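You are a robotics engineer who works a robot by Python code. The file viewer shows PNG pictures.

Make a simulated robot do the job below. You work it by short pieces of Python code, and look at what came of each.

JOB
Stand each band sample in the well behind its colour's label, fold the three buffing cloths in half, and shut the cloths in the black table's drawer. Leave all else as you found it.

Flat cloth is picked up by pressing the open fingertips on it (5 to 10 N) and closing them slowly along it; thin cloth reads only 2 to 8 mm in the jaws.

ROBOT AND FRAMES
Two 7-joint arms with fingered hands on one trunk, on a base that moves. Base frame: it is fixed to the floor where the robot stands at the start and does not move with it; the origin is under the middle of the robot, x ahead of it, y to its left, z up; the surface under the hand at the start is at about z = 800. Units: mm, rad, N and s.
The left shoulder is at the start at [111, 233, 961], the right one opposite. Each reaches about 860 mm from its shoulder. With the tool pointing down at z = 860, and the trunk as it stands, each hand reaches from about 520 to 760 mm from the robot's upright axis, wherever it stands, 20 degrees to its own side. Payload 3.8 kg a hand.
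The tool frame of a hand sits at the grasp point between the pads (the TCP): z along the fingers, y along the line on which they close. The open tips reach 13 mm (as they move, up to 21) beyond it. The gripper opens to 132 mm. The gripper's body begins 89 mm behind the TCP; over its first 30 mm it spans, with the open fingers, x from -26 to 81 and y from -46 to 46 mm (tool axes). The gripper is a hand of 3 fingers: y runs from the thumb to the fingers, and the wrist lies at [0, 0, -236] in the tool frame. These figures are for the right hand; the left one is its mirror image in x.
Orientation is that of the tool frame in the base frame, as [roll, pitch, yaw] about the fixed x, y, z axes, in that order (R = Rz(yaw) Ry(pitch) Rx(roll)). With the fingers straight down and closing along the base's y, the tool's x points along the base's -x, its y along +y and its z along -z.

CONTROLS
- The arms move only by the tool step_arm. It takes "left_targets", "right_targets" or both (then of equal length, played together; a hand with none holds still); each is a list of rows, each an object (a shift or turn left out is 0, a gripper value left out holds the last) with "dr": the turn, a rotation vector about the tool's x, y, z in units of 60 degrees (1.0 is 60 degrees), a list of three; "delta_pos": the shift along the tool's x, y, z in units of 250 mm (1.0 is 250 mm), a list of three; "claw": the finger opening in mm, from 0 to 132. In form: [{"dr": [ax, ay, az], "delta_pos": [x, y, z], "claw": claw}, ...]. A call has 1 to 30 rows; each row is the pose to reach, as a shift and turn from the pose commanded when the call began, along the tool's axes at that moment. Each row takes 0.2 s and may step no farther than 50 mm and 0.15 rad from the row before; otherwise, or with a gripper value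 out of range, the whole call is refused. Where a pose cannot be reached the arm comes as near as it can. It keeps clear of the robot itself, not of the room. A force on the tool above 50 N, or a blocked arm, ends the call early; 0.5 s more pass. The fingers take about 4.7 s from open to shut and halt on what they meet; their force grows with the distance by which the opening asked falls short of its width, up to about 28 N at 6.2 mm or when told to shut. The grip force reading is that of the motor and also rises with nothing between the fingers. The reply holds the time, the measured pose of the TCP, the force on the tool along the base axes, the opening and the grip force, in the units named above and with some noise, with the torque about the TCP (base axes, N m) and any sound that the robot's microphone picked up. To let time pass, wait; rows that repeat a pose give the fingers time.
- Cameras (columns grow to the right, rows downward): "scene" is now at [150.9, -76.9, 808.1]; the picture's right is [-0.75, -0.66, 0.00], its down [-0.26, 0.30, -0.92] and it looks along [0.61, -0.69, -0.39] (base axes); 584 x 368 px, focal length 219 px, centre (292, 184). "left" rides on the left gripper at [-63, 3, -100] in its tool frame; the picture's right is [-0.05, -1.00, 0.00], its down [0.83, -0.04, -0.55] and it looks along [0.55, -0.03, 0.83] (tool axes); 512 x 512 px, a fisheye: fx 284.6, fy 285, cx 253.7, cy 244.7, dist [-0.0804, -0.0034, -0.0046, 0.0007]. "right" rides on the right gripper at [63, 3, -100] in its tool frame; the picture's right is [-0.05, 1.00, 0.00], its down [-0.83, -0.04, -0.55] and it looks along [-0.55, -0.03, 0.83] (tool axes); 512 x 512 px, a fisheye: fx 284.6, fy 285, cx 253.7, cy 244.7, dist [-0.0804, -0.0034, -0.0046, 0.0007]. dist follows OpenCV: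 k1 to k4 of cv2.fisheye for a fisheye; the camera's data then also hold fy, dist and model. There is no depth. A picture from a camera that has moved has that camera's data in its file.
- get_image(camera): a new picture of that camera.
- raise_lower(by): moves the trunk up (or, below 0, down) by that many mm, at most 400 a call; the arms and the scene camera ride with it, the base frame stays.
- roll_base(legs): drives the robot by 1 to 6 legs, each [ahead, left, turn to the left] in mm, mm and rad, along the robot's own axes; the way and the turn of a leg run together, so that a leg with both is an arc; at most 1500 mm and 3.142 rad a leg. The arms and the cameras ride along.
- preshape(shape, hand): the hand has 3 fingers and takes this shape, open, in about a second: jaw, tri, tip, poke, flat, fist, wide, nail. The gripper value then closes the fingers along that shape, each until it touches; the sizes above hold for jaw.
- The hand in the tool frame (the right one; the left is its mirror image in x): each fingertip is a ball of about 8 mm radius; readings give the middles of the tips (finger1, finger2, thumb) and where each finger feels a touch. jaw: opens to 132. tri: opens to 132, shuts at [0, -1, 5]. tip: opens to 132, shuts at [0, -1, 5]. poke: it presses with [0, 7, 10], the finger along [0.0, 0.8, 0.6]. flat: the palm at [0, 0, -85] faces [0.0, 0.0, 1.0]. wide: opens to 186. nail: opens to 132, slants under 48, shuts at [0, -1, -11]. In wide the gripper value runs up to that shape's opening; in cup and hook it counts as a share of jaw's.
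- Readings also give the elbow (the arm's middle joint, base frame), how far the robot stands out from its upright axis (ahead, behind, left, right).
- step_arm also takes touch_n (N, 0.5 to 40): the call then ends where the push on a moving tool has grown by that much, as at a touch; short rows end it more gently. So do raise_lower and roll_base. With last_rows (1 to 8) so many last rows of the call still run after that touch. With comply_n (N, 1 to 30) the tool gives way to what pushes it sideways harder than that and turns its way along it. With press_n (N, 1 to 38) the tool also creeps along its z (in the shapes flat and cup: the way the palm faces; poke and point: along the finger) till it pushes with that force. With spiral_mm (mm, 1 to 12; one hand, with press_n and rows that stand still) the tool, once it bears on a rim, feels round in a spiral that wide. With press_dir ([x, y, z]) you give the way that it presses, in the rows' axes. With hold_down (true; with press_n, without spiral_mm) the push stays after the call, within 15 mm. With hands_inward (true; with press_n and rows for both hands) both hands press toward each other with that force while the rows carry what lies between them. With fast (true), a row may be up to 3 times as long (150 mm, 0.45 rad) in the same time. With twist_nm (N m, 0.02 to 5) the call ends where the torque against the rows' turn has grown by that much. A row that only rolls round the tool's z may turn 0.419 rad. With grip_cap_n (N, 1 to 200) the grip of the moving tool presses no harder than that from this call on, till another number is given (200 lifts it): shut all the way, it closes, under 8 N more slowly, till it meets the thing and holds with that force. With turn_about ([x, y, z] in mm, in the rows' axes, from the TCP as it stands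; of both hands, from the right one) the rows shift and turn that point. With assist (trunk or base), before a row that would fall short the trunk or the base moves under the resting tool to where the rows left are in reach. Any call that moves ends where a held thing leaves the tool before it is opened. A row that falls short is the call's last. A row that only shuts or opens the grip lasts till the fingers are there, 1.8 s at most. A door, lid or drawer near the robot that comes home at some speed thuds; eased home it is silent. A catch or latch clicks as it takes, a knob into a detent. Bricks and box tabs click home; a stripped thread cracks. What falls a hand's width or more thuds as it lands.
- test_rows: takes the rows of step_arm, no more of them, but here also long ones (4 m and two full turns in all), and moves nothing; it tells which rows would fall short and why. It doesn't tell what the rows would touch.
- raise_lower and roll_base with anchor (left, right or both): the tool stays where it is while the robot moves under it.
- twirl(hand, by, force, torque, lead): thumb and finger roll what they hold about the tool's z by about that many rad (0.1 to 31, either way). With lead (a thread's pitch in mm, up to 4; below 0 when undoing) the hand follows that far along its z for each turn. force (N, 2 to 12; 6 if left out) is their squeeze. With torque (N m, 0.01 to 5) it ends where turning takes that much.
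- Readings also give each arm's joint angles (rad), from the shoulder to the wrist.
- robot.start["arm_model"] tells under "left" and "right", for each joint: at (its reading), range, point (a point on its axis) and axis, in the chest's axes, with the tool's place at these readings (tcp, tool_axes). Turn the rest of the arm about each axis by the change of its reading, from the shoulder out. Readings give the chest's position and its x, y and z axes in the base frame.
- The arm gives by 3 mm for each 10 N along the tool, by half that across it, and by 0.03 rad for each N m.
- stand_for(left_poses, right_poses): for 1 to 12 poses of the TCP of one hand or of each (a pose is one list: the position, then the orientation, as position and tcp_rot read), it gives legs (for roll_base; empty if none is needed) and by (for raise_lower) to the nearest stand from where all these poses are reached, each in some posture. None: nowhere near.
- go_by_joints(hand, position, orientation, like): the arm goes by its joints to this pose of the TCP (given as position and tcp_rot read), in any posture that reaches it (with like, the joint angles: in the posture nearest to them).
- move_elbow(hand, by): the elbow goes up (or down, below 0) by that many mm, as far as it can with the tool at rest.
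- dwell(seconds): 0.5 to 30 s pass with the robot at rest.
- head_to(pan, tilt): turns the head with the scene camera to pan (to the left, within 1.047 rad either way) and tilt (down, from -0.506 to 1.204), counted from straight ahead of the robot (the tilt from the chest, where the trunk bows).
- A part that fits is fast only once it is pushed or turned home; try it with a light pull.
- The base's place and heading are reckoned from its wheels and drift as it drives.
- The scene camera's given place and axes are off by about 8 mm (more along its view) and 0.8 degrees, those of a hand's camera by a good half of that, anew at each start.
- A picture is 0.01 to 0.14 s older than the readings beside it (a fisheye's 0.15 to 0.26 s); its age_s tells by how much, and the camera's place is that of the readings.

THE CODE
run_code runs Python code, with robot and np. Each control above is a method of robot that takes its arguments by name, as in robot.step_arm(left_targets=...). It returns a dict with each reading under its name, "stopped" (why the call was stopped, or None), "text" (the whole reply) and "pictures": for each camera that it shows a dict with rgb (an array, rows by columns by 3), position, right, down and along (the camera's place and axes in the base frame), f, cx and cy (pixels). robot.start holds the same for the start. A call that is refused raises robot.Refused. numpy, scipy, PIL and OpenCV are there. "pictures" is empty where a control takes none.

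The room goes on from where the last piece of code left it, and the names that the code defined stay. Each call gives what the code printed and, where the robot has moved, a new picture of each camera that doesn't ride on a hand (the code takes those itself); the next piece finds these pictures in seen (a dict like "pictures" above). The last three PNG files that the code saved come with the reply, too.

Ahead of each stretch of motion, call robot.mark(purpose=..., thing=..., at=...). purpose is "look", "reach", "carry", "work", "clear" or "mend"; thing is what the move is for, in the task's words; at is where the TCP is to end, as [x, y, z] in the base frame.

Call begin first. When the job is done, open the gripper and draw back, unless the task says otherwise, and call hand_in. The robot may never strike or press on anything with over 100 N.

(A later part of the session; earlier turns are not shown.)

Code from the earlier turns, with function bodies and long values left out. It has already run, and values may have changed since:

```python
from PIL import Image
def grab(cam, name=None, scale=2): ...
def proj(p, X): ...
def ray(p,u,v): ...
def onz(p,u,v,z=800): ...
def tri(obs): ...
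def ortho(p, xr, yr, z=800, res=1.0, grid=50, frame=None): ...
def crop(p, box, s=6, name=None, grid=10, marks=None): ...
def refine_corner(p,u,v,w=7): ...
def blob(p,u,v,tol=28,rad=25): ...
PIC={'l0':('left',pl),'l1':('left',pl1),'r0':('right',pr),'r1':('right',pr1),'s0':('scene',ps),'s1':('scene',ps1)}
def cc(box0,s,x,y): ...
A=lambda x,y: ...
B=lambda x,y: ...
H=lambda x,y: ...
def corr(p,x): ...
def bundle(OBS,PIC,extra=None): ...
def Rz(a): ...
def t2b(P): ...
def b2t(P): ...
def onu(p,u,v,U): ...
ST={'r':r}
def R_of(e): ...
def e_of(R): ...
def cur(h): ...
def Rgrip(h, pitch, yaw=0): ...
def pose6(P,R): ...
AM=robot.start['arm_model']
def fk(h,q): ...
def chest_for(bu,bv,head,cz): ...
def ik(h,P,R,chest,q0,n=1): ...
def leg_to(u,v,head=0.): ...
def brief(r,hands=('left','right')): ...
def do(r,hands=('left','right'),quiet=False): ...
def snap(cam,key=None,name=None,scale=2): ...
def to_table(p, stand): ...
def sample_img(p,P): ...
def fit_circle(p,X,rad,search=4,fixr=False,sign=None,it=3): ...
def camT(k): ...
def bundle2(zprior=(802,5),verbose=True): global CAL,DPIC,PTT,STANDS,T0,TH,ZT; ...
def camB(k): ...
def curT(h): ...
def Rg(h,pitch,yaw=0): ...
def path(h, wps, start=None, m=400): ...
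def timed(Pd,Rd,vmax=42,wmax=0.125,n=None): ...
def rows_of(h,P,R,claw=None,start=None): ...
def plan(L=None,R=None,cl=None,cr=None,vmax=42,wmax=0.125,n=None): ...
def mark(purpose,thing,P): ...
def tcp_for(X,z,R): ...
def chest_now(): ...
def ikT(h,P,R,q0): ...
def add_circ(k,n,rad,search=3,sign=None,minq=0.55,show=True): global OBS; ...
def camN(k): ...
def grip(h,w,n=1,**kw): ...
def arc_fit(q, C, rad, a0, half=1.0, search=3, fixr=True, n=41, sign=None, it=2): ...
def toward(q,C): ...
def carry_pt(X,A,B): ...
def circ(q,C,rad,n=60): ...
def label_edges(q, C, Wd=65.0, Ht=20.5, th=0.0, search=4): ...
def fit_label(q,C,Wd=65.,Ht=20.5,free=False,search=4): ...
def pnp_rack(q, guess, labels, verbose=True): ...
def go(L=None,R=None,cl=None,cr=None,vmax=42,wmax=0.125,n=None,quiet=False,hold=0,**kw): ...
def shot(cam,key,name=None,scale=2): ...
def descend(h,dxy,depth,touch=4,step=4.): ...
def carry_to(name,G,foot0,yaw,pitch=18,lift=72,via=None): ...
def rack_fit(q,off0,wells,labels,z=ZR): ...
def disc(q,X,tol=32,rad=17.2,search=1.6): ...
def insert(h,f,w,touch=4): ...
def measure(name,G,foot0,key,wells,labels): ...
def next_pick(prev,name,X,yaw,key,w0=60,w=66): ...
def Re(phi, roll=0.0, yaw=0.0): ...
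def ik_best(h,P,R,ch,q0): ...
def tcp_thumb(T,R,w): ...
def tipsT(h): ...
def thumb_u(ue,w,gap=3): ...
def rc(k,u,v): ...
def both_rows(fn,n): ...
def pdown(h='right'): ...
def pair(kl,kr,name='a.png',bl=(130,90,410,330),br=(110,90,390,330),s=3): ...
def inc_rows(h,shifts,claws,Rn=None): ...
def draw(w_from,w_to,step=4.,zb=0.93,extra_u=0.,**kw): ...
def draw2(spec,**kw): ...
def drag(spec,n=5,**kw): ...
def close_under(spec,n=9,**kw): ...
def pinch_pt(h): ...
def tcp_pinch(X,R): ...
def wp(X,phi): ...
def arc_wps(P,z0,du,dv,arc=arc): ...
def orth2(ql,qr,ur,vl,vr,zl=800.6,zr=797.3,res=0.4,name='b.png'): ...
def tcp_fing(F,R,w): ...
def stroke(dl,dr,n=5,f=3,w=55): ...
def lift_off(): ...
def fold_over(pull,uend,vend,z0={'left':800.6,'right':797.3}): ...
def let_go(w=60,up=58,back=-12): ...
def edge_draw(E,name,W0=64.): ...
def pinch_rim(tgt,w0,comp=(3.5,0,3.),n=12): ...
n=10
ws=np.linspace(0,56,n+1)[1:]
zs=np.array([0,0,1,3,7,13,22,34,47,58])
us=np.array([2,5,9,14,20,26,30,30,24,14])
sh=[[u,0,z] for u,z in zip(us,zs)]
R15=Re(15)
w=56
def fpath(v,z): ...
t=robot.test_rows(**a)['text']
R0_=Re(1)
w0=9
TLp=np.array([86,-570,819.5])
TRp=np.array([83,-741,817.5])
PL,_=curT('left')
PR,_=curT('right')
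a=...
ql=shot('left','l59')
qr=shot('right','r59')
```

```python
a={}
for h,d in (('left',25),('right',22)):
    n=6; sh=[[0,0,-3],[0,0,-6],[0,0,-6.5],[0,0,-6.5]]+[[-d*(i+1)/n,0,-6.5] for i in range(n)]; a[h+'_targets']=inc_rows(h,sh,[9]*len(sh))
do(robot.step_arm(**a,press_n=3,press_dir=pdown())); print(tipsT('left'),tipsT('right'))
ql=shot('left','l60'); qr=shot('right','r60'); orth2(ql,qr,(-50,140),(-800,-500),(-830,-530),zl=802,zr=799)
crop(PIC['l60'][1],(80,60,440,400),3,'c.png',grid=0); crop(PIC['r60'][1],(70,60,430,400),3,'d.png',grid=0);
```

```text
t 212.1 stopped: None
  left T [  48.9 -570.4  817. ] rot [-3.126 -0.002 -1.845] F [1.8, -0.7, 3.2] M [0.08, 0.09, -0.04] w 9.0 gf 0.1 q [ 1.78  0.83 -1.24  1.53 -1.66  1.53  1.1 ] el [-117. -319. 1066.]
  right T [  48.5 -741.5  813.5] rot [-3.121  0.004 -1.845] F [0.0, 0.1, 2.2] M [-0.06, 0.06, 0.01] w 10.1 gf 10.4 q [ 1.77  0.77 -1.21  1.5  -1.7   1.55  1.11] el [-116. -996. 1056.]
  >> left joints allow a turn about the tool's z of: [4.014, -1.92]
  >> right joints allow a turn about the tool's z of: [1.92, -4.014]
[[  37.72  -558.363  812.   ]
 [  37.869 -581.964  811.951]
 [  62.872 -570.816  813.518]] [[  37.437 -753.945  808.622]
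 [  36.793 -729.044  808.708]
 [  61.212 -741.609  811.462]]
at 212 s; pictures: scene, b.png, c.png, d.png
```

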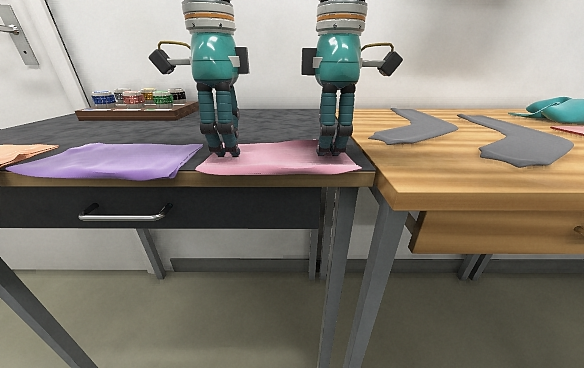

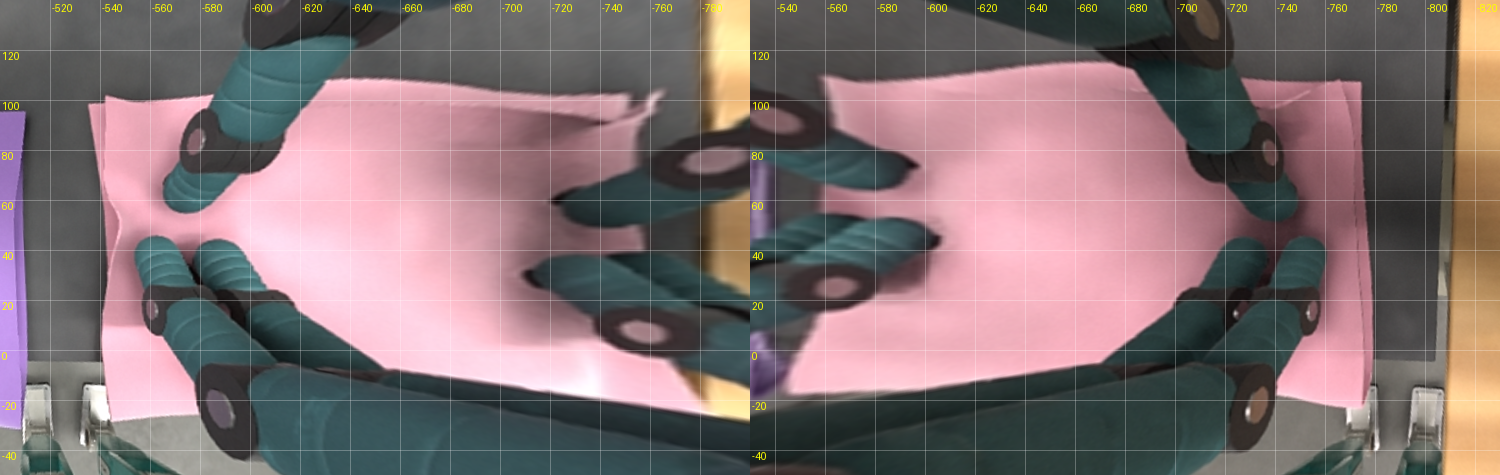

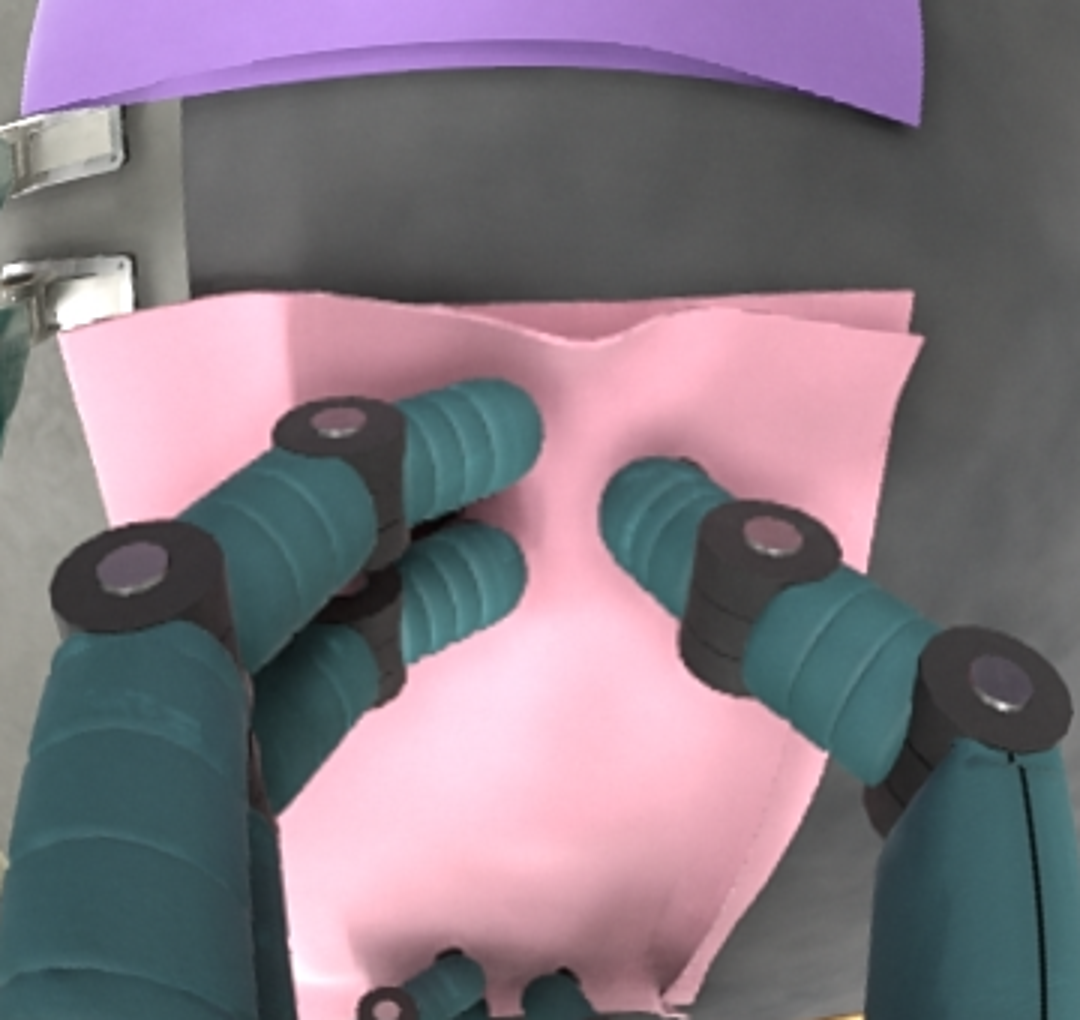

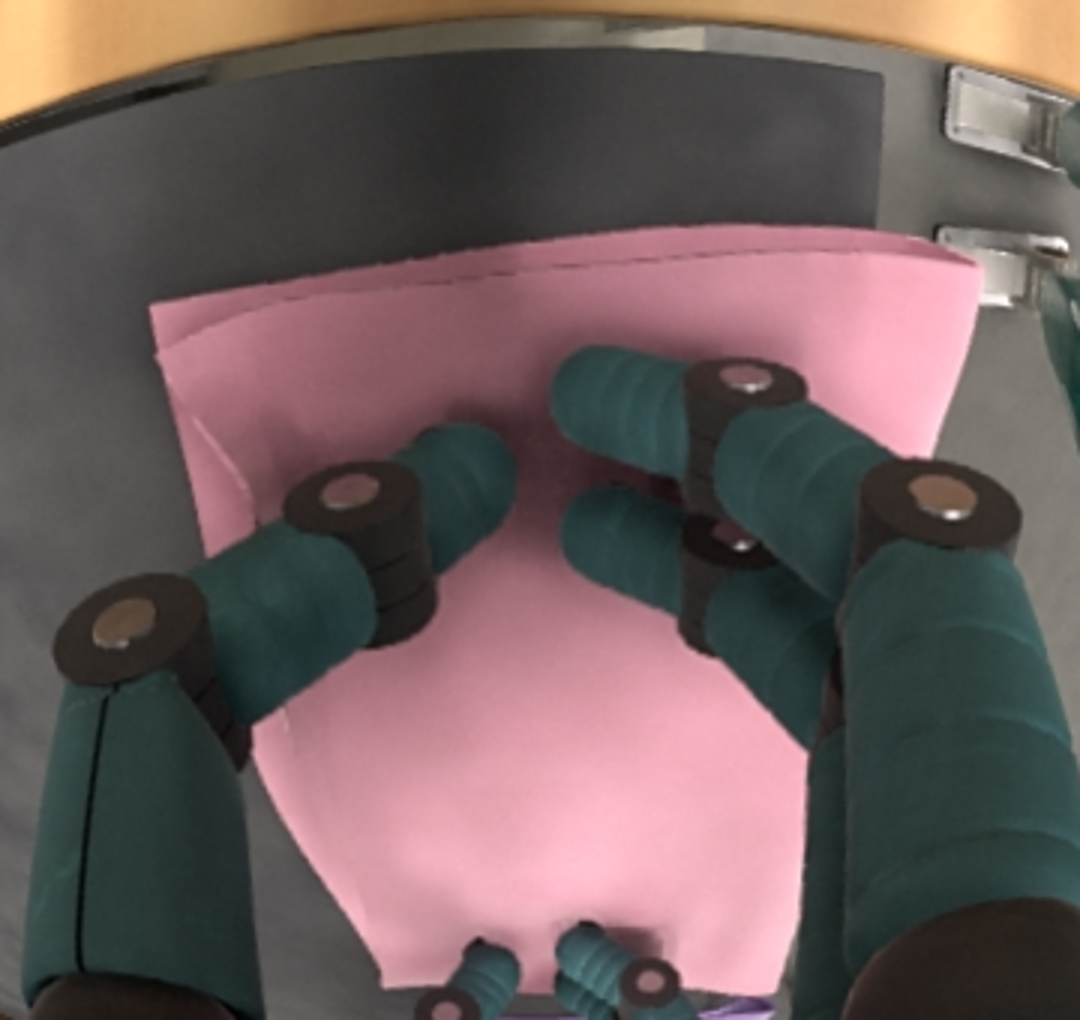

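```python
Image.fromarray(PIC['l33'][1]['rgb']).resize((1024,1024),Image.LANCZOS).save('a.png'); Image.fromarray(PIC['r33'][1]['rgb']).resize((1024,1024),Image.LANCZOS).save('b.png')
ims=[crop(PIC[k][1],b,5) for k,b in (('l42',(190,180,290,350)),('l45',(180,150,280,320)),('l40',(170,230,270,400)))]
im=Image.new('RGB',(1500,850)); [im.paste(x,(500*i,0)) for i,x in enumerate(ims)]; im.save('c.png')
```

```text
at 212 s; pictures: a.png, b.png, c.png
```

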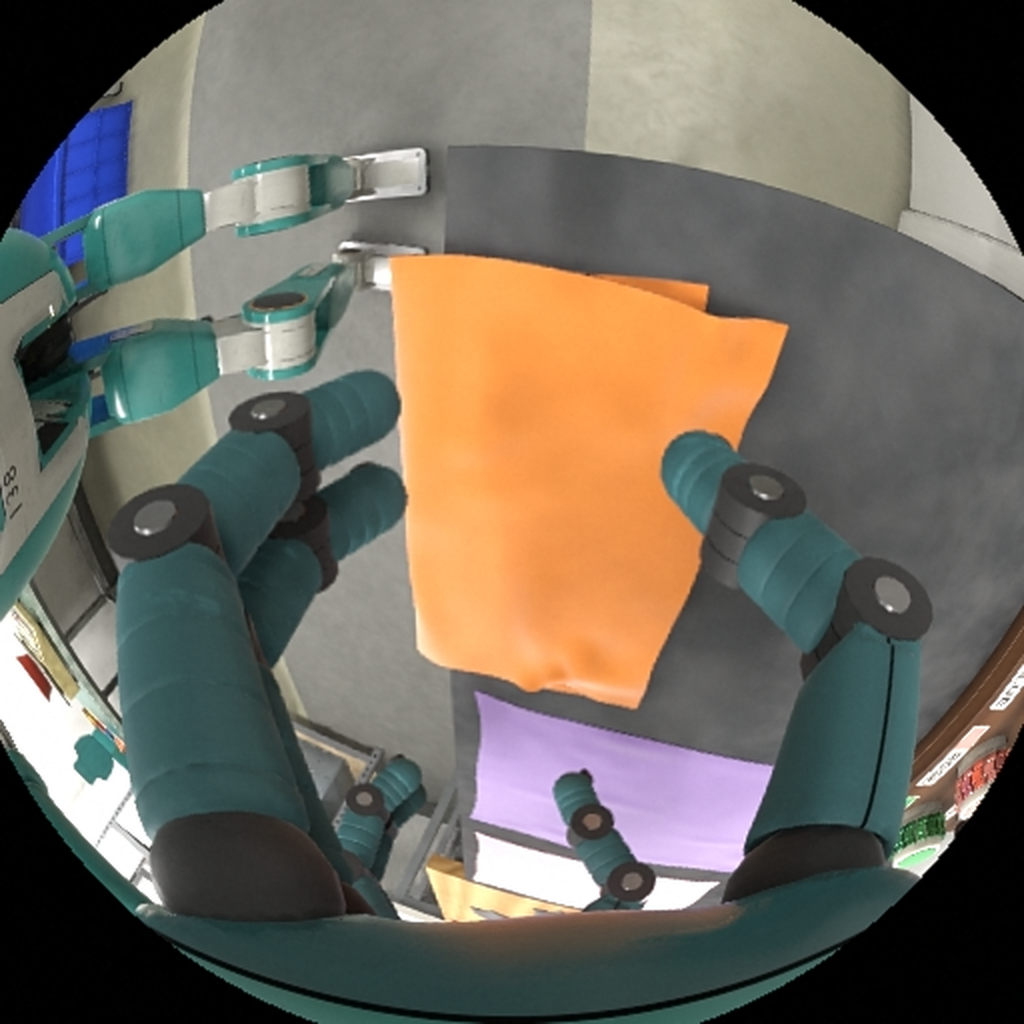

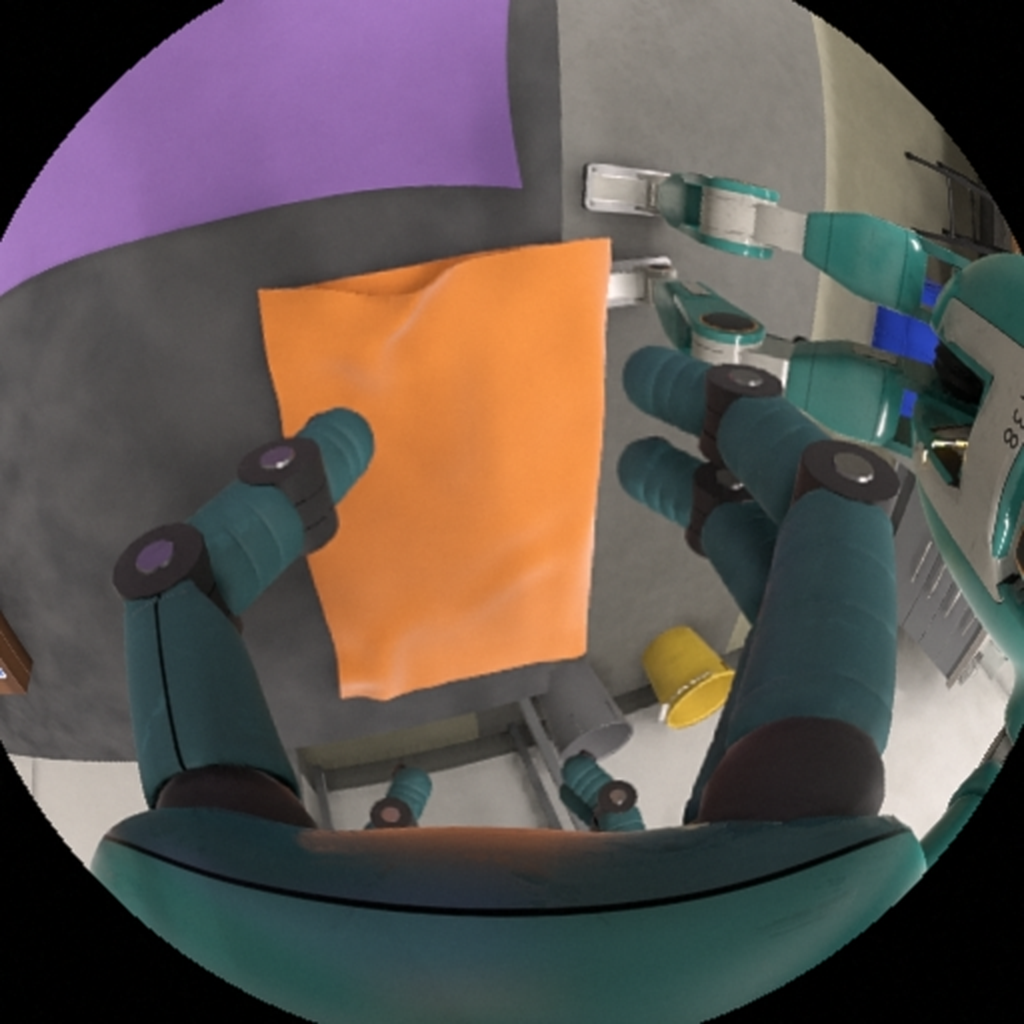

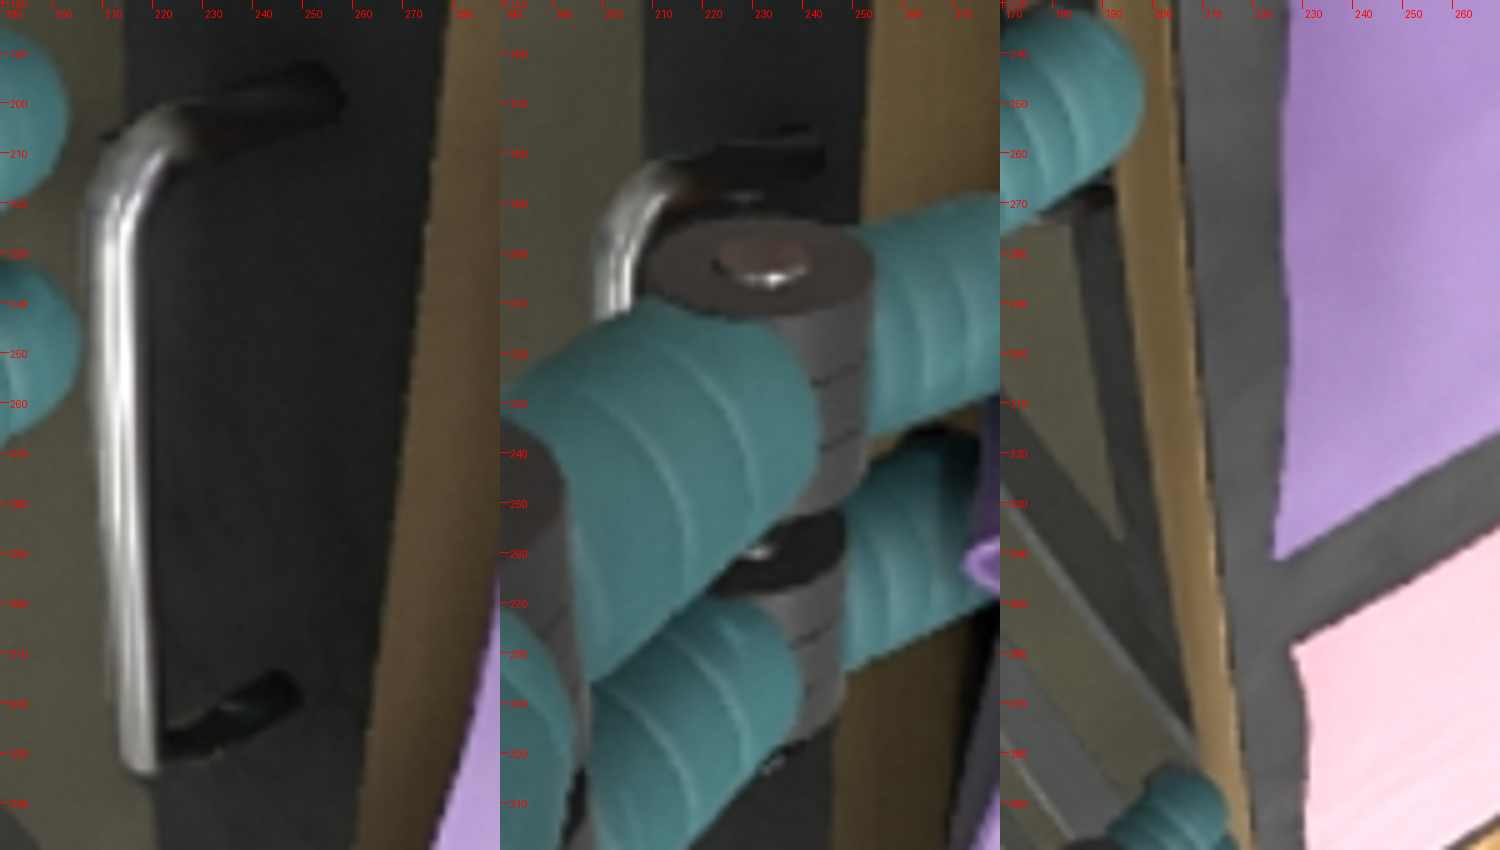

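```python
qs=shot('scene','s61','a.png'); ql=shot('left','l61','b.png'); qr=shot('right','r61','c.png')
print(qs['position'],ql['position'],qr['position'])
```

```text
[-290.243 -668.606  927.818] [  40.296 -507.672  911.405] [  41.95  -804.098  916.113]
at 213 s; pictures: a.png, b.png, c.png
```

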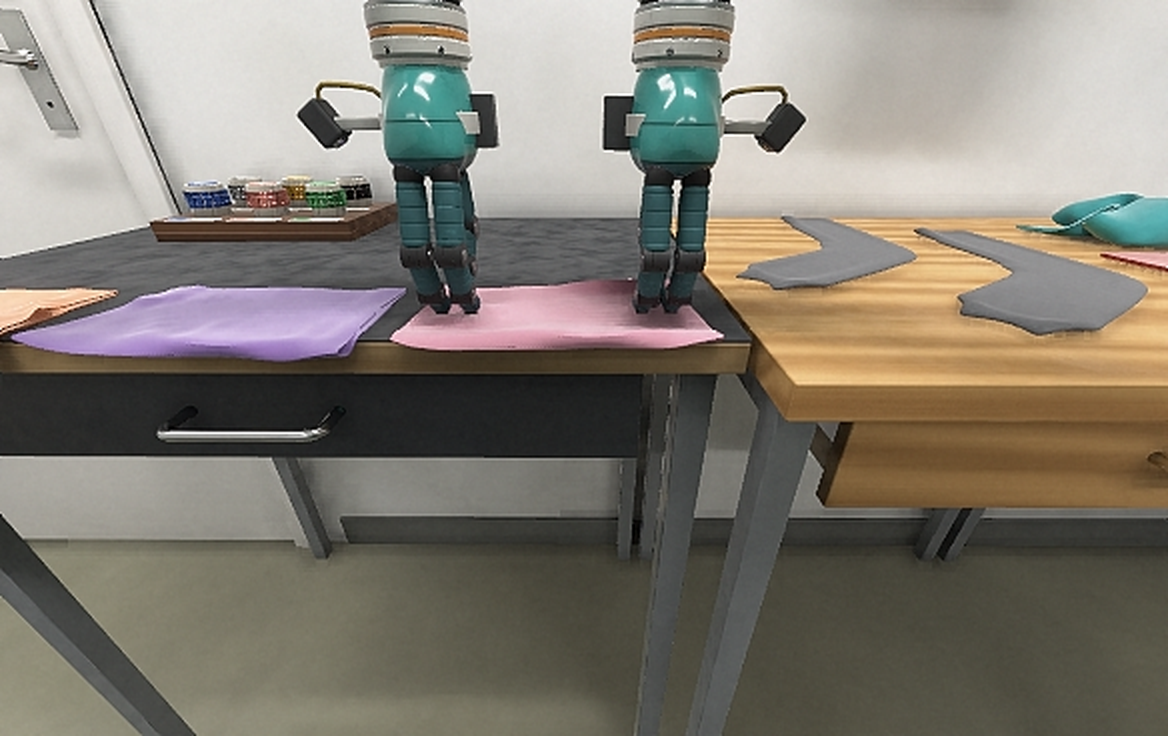

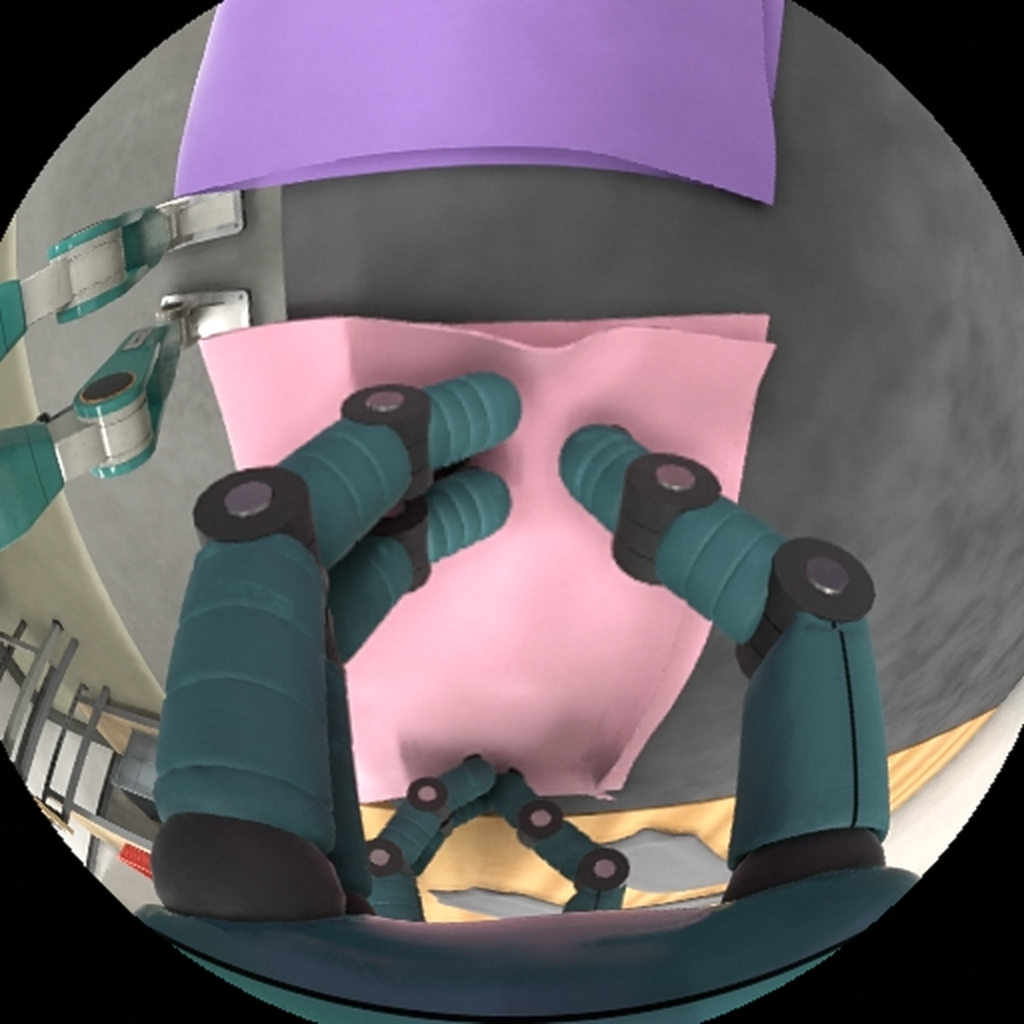

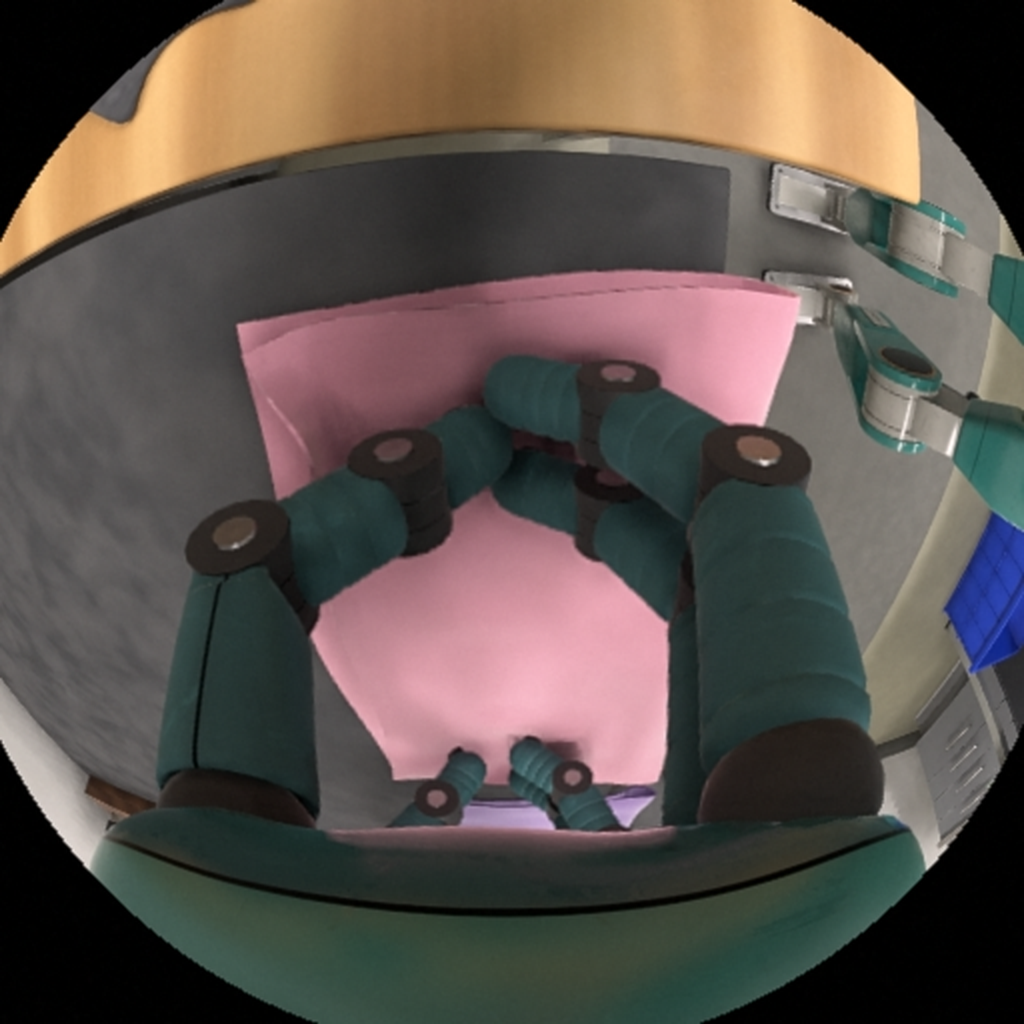

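```python
def handle_pts(u=-2,z=712,v0=-335,v1=-457,uf=35):
    return np.array([[u,v,z] for v in np.linspace(v0,v1,13)]+[[uu,v0,z] for uu in np.linspace(u,uf,5)]+[[uu,v1,z] for uu in np.linspace(u,uf,5)])
HP=handle_pts()
ims=[]
for k in ['l41','l42','l43','l45','r41','r42','r45','s35','s61']:
    q=camN(k); uv=proj(q,HP); 
    print(k,q['position'].round(0),uv[0].round(0),uv[12].round(0))
def hcrop(k,s=5,pad=30):
    q=camN(k); uv=proj(q,HP); x0,y0=(uv.min(0)-pad).astype(int); x1,y1=(uv.max(0)+pad).astype(int)
    return crop(q,(x0,y0,x1,y1),s,None,10,uv)
def tile(ims,name):
    W=sum(i.width for i in ims); Hh=max(i.height for i in ims); o=Image.new('RGB',(W,Hh)); x=0
    for i in ims: o.paste(i,(x,0)); x+=i.width
    o.save(name); print(o.size)
tile([hcrop('l42'),hcrop('l45'),hcrop('r41')],'a.png')
tile([hcrop('s61',8,20)],'b.png')
```

```text
l41 [ -84. -241.  861.] [201. 218.] [211. 331.]
l42 [ -90. -238.  854.] [211. 222.] [219. 334.]
l43 [ -83. -237.  868.] [196. 219.] [208. 329.]
l45 [ -98. -240.  886.] [202. 200.] [211. 309.]
r41 [ -82. -550.  867.] [305. 326.] [315. 213.]
r42 [ -81. -550.  869.] [309. 326.] [320. 213.]
r45 [ -96. -547.  894.] [306. 303.] [314. 192.]
s35 [-289. -139.  928.] [410. 214.] [484. 214.]
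s61 [-290. -669.  928.] [ 83. 216.] [159. 216.]
(1510, 935)
(1016, 424)
at 213 s; pictures: a.png, b.png
```

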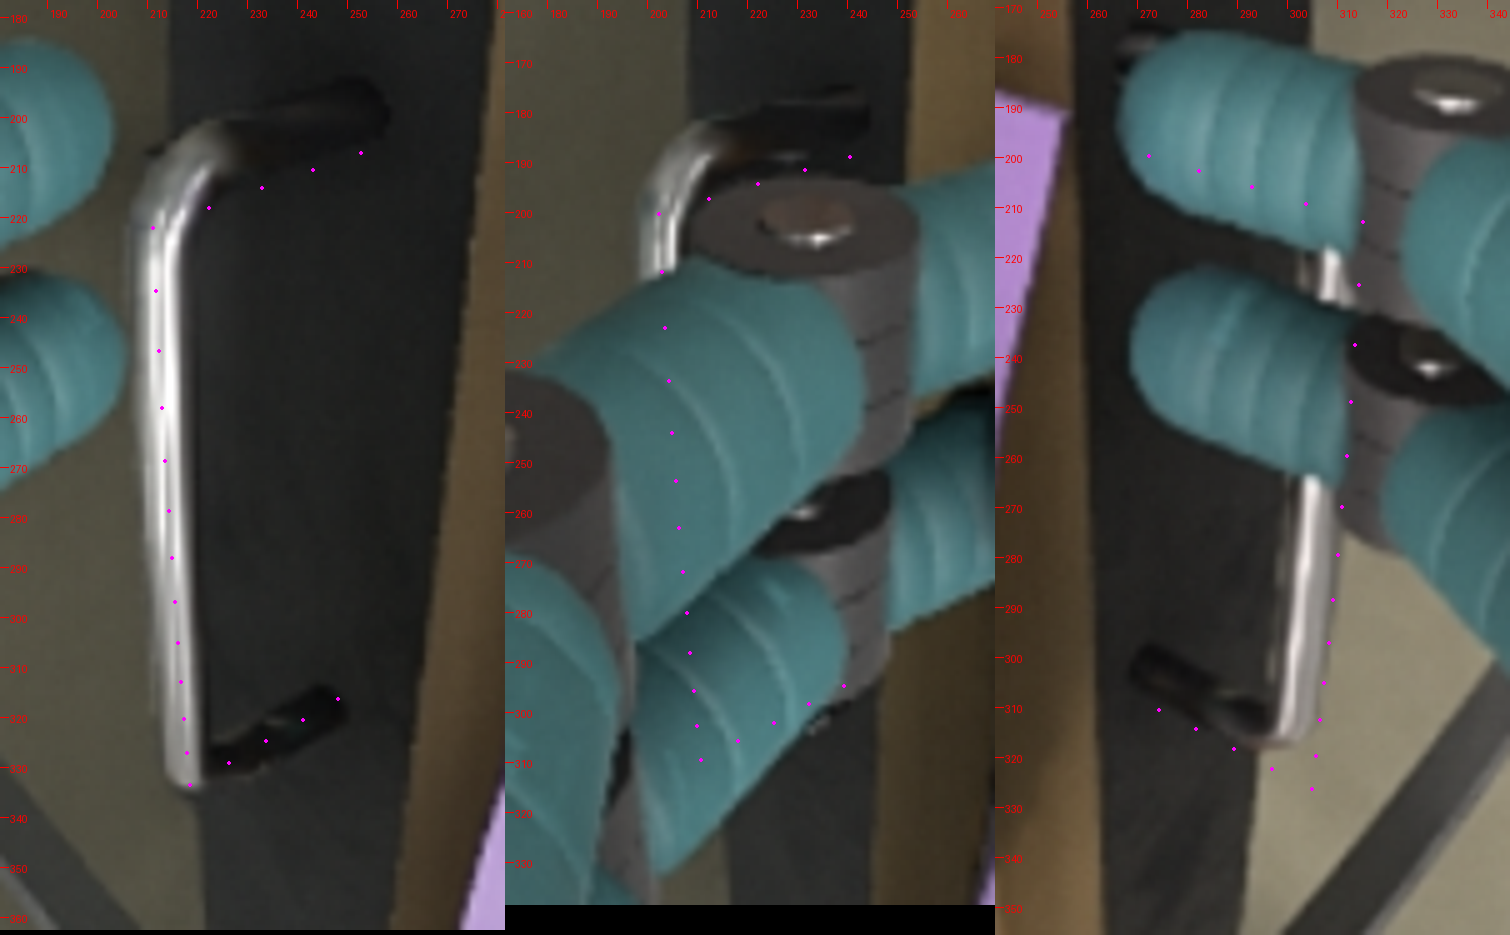

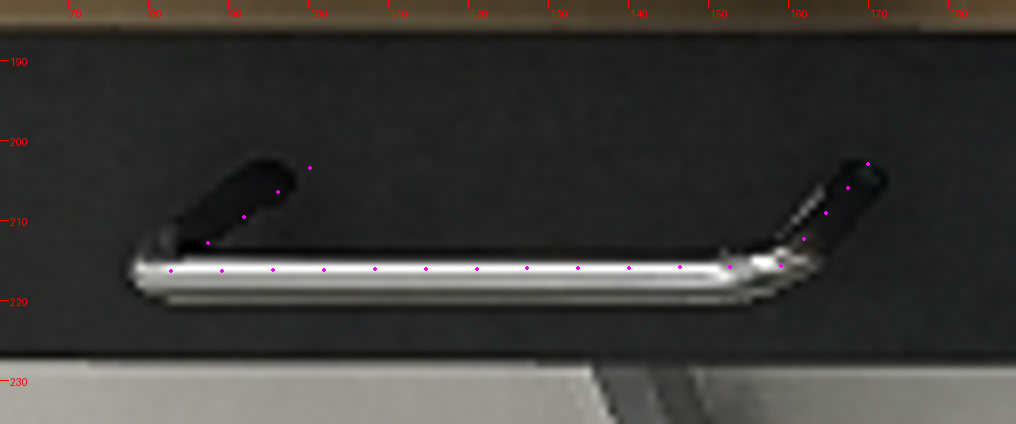

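```python
r=ST['r']; ch0=chest_now(); x,y,th=r['robot x, y, heading']; B0=b2t([x,y,0]); print(B0, b2t(ch0[0]))
qL=np.array(r['left_joint angles']); qR=np.array(r['right_joint angles'])
print(np.array(AM['left']['range']).T)
def ch_at(u,v,dz=0): return (t2b(b2t(ch0[0])+[u-B0[0],v-B0[1],dz]),ch0[1])
for ub in [-508,-560,-600,-640]:
    print('--- base u',ub)
    ch=ch_at(ub,-667)
    for nm,h,P,phi in [('handle','left',[7,-391,712],85),('pull150','left',[-143,-391,712],85),('pull320','left',[-313,-391,712],85),('pull320 70','left',[-313,-391,712],70),
                     ('rimL','left',[-16,-560,797],40),('rimR','right',[-14,-752,794],40),('layL','left',[-165,-450,688],20),('layR','right',[-163,-642,685],20),('hiL','left',[-50,-450,930],30),('hiR','right',[-50,-642,930],30)]:
        q,e,el,wr=ik_best(h,P,Re(phi),ch,qL if h=='left' else qR)
        print(nm,'err %.1f'%e,q.round(2),'el',el.round(0),'wr',wr.round(0))
```

```text
[-507.656 -666.739    0.   ] [-468.252 -663.224 1086.4  ]
[[-1.152 -0.401 -2.566  0.035 -2.862 -2.007 -3.002]
 [ 2.967  2.566  2.566  2.513  2.862  2.007  3.002]]
--- base u -508
handle err 0.0 [ 0.13 -0.06  0.18  1.9  -2.1   0.17 -1.05] el [-523. -435.  762.] wr [-228. -391.  733.]
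pull150 err 0.0 [-0.08  0.85 -0.66  2.12 -1.53 -0.92 -1.14] el [-547. -189.  874.] wr [-378. -391.  733.]
pull320 err 244.0 [ 1.76  0.41 -2.55  2.38 -2.84  1.99  2.98] el [-114. -422.  989.] wr [-350. -497.  823.]
pull320 70 err 188.3 [ 1.75  0.43 -2.55  2.49 -2.84  1.99  2.98] el [-115. -416.  986.] wr [-370. -490.  848.]
rimL err 0.0 [ 1.82  0.96 -1.67  2.3  -2.55  1.46  1.95] el [-133. -282. 1081.] wr [-168. -560.  978.]
rimR err 0.0 [ 1.86  0.9  -1.69  2.26 -2.53  1.46  1.98] el [ -126. -1028.  1084.] wr [-166. -752.  975.]
layL err 0.1 [ 0.64  1.08 -0.8   2.49 -2.67  1.57  1.32] el [-337. -165.  905.] wr [-246. -450.  910.]
layR err 0.0 [ 1.82  0.4  -1.8   2.09 -2.29  1.43  2.25] el [-108. -883. 1021.] wr [-244. -642.  907.]
hiL err 0.0 [ 1.83  1.52 -1.18  2.48 -1.9   1.41  1.46] el [-247. -162. 1153.] wr [-168. -450. 1135.]
hiR err 0.0 [ 2.32  0.69 -1.55  2.09 -1.82  1.45  1.94] el [-121. -927. 1211.] wr [-168. -642. 1135.]
--- base u -560
handle err 0.0 [ 0.29 -0.07  0.26  1.78 -2.19  0.21 -1.01] el [-522. -443.  754.] wr [-228. -391.  733.]
pull150 err 0.0 [ 0.02  0.8  -0.58  2.07 -1.41 -0.82 -1.21] el [-575. -200.  852.] wr [-378. -391.  733.]
pull320 err 0.0 [-0.26  0.94 -0.88  2.13 -1.81 -1.19 -0.99] el [-638. -174.  918.] wr [-548. -391.  733.]
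pull320 70 err 159.3 [ 1.81  0.45 -2.55  2.49 -2.84  1.99  2.98] el [-160. -414. 1010.] wr [-403. -490.  853.]
rimL err 0.0 [ 1.81  0.97 -1.61  2.14 -2.51  1.35  1.81] el [-186. -279. 1079.] wr [-168. -560.  978.]
rimR err 0.0 [ 1.84  0.91 -1.64  2.09 -2.5   1.34  1.83] el [ -180. -1032.  1080.] wr [-166. -752.  975.]
layL err 0.0 [ 1.13  1.24 -1.25  2.36 -2.52  1.33  1.54] el [-304. -168.  990.] wr [-246. -450.  910.]
layR err 0.0 [ 1.82  0.47 -1.76  1.97 -2.26  1.35  2.09] el [-158. -902. 1028.] wr [-244. -642.  907.]
hiL err 0.0 [ 1.9   1.46 -1.29  2.3  -1.9   1.34  1.36] el [-283. -175. 1157.] wr [-168. -450. 1135.]
hiR err 0.0 [ 2.28  0.7  -1.55  1.94 -1.84  1.41  1.77] el [-170. -934. 1198.] wr [-168. -642. 1135.]
--- base u -600
handle err 0.0 [ 0.42 -0.07  0.31  1.67 -2.21  0.22 -1.02] el [-522. -445.  753.] wr [-228. -391.  733.]
pull150 err 0.0 [-0.06  0.02  0.06  2.01 -1.83  0.06 -1.26] el [-673. -410.  782.] wr [-379. -391.  733.]
pull320 err 0.0 [-0.2   0.92 -0.8   2.15 -1.71 -1.1  -1.03] el [-666. -177.  905.] wr [-548. -391.  733.]
pull320 70 err 0.0 [-0.62 -0.02 -0.02  2.35 -2.05  0.18 -1.04] el [-812. -439.  896.] wr [-535. -391.  793.]
rimL err 0.0 [ 1.81  0.95 -1.58  2.   -2.47  1.26  1.71] el [-224. -284. 1078.] wr [-168. -560.  978.]
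rimR err 0.0 [ 1.84  0.89 -1.61  1.95 -2.46  1.26  1.74] el [ -218. -1027.  1079.] wr [-166. -752.  975.]
layL err 0.0 [ 1.26  1.23 -1.32  2.24 -2.43  1.24  1.49] el [-323. -178. 1006.] wr [-246. -450.  910.]
layR err 0.0 [ 1.82  0.49 -1.74  1.87 -2.22  1.29  1.96] el [-197. -910. 1031.] wr [-244. -642.  907.]
hiL err 0.0 [ 1.93  1.41 -1.34  2.15 -1.9   1.3   1.27] el [-308. -186. 1156.] wr [-168. -450. 1135.]
hiR err 0.0 [ 2.25  0.7  -1.55  1.8  -1.85  1.37  1.65] el [-207. -934. 1189.] wr [-168. -642. 1135.]
--- base u -640
handle err 0.0 [ 0.54 -0.04  0.35  1.54 -2.19  0.21 -1.06] el [-522. -443.  756.] wr [-228. -391.  733.]
pull150 err 0.0 [ 0.07 -0.04  0.15  1.94 -2.05  0.15 -1.09] el [-673. -430.  767.] wr [-378. -391.  733.]
pull320 err 0.0 [-0.14  0.89 -0.73  2.14 -1.62 -1.01 -1.08] el [-693. -182.  890.] wr [-548. -391.  733.]
pull320 70 err 0.0 [-0.48 -0.11  0.05  2.34 -2.32  0.32 -0.82] el [-819. -460.  859.] wr [-535. -391.  793.]
rimL err 0.0 [ 1.82  0.92 -1.58  1.84 -2.42  1.18  1.62] el [-259. -293. 1078.] wr [-168. -560.  978.]
rimR err 0.0 [ 1.85  0.86 -1.6   1.8  -2.41  1.17  1.64] el [ -255. -1018.  1079.] wr [-166. -752.  975.]
layL err 0.0 [ 1.36  1.21 -1.37  2.11 -2.35  1.17  1.43] el [-346. -189. 1017.] wr [-246. -450.  910.]
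layR err 0.0 [ 1.83  0.5  -1.72  1.75 -2.17  1.23  1.84] el [-237. -913. 1034.] wr [-244. -642.  907.]
hiL err 0.0 [ 1.95  1.34 -1.36  1.99 -1.88  1.26  1.18] el [-332. -200. 1154.] wr [-168. -450. 1135.]
hiR err 0.0 [ 2.22  0.67 -1.55  1.65 -1.84  1.34  1.52] el [-244. -928. 1180.] wr [-168. -642. 1135.]
at 213 s; pictures: none, as the robot has not moved
```

```python
def trows(h,wps,vmax=140,wmax=0.4):
    P,R=timed(*path(h,wps),vmax,wmax); return rows_of(h,P,R)
for du in [92,132]:
  for phi in [85,75]:
    d=np.array([du,0,0])
    wps=[([45,-570,850],Re(1)),(d+[-90,-480,800],Re(45)),(d+[-70,-391,716],Re(phi)),(d+[7,-391,712],Re(phi)),(d+[-150,-391,712],Re(phi)),(d+[-313,-391,712],Re(phi))]
    rows=trows('left',wps,60,0.2); print(du,phi,len(rows))
    t=robot.test_rows(left_targets=rows); print(t['text'])
```

```text
92 85 17
left hand would fall short: row 6, 7, 8, 9, 10, 11, 12, 13, 14, 15, 16, 17 (row 6: joint 5 at its end (1 is at the shoulder); short by 6.0 mm and 0.035 rad; another posture of the arm reaches the last pose; with assist the robot looks for a place from which the rows are in reach)
left fingertips at the last pose, as now bent (base frame): [[17.0, -326.0, 698.0], [11.0, -349.0, 698.0], [15.0, -337.0, 724.0]]
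92 75 16
left hand would fall short: row 6, 7, 8, 9, 10, 11, 12, 13, 14, 15, 16 (row 6: joint 5 at its end (1 is at the shoulder); short by 10.0 mm and 0.052 rad; another posture of the arm reaches the last pose; with assist the robot looks for a place from which the rows are in reach)
left fingertips at the last pose, as now bent (base frame): [[15.0, -325.0, 698.0], [9.0, -348.0, 698.0], [17.0, -338.0, 723.0]]
132 85 17
left hand would fall short: row 7, 8, 9, 10, 11, 12, 13, 14, 15, 16, 17 (row 7: joint 5 at its end (1 is at the shoulder); short by 44.0 mm and 0.209 rad; another posture of the arm reaches the last pose; with assist the robot looks for a place from which the rows are in reach)
left fingertips at the last pose, as now bent (base frame): [[56.0, -336.0, 698.0], [49.0, -359.0, 698.0], [54.0, -348.0, 724.0]]
132 75 16
left hand would fall short: row 6, 7, 8, 9, 10, 11, 12, 13, 14, 15, 16 (row 6: joint 5 at its end (1 is at the shoulder); short by 4.0 mm and 0.017 rad; another posture of the arm reaches the last pose; with assist the robot looks for a place from which the rows are in reach)
left fingertips at the last pose, as now bent (base frame): [[54.0, -336.0, 698.0], [47.0, -359.0, 698.0], [56.0, -349.0, 723.0]]
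at 213 s; pictures: scene
```

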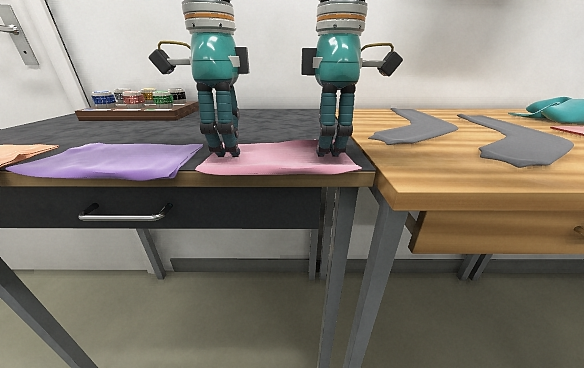

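```python
Pl,_=curT('left'); Pr,_=curT('right')
mark('clear','pink buffing cloth',Pl+[-15,0,50])
sh=[[0,0,2],[0,0,5],[0,0,11],[-2,0,21],[-6,0,33],[-11,0,44],[-15,0,50]]
r=do(robot.step_arm(left_targets=inc_rows('left',sh,[9,9,13,18,23,28,32]),right_targets=inc_rows('right',sh,[10,13,16,21,26,31,36])))
r=do(robot.dwell(seconds=0.5),quiet=True)
ql=shot('left','l62','b.png'); qr=shot('right','r62','c.png')
```

```text
t 214.4 stopped: None
  left T [  32.6 -570.6  865.4] rot [-3.127 -0.004 -1.843] F [0.4, -0.2, 0.1] M [0.02, 0.08, -0.02] w 31.0 gf 0.1 q [ 1.84  0.87 -1.2   1.62 -1.59  1.6   1.15] el [-119. -310. 1089.]
  right T [  32.9 -741.4  862.5] rot [-3.122  0.005 -1.845] F [0.1, 0.3, -0.5] M [-0.03, 0.02, 0.0] w 33.5 gf 0.1 q [ 1.83  0.81 -1.17  1.59 -1.63  1.62  1.17] el [ -117. -1004.  1080.]
  >> left joints allow a turn about the tool's z of: [4.014, -1.745]
  >> right joints allow a turn about the tool's z of: [1.745, -4.014]
at 215 s; pictures: scene, b.png, c.png
```

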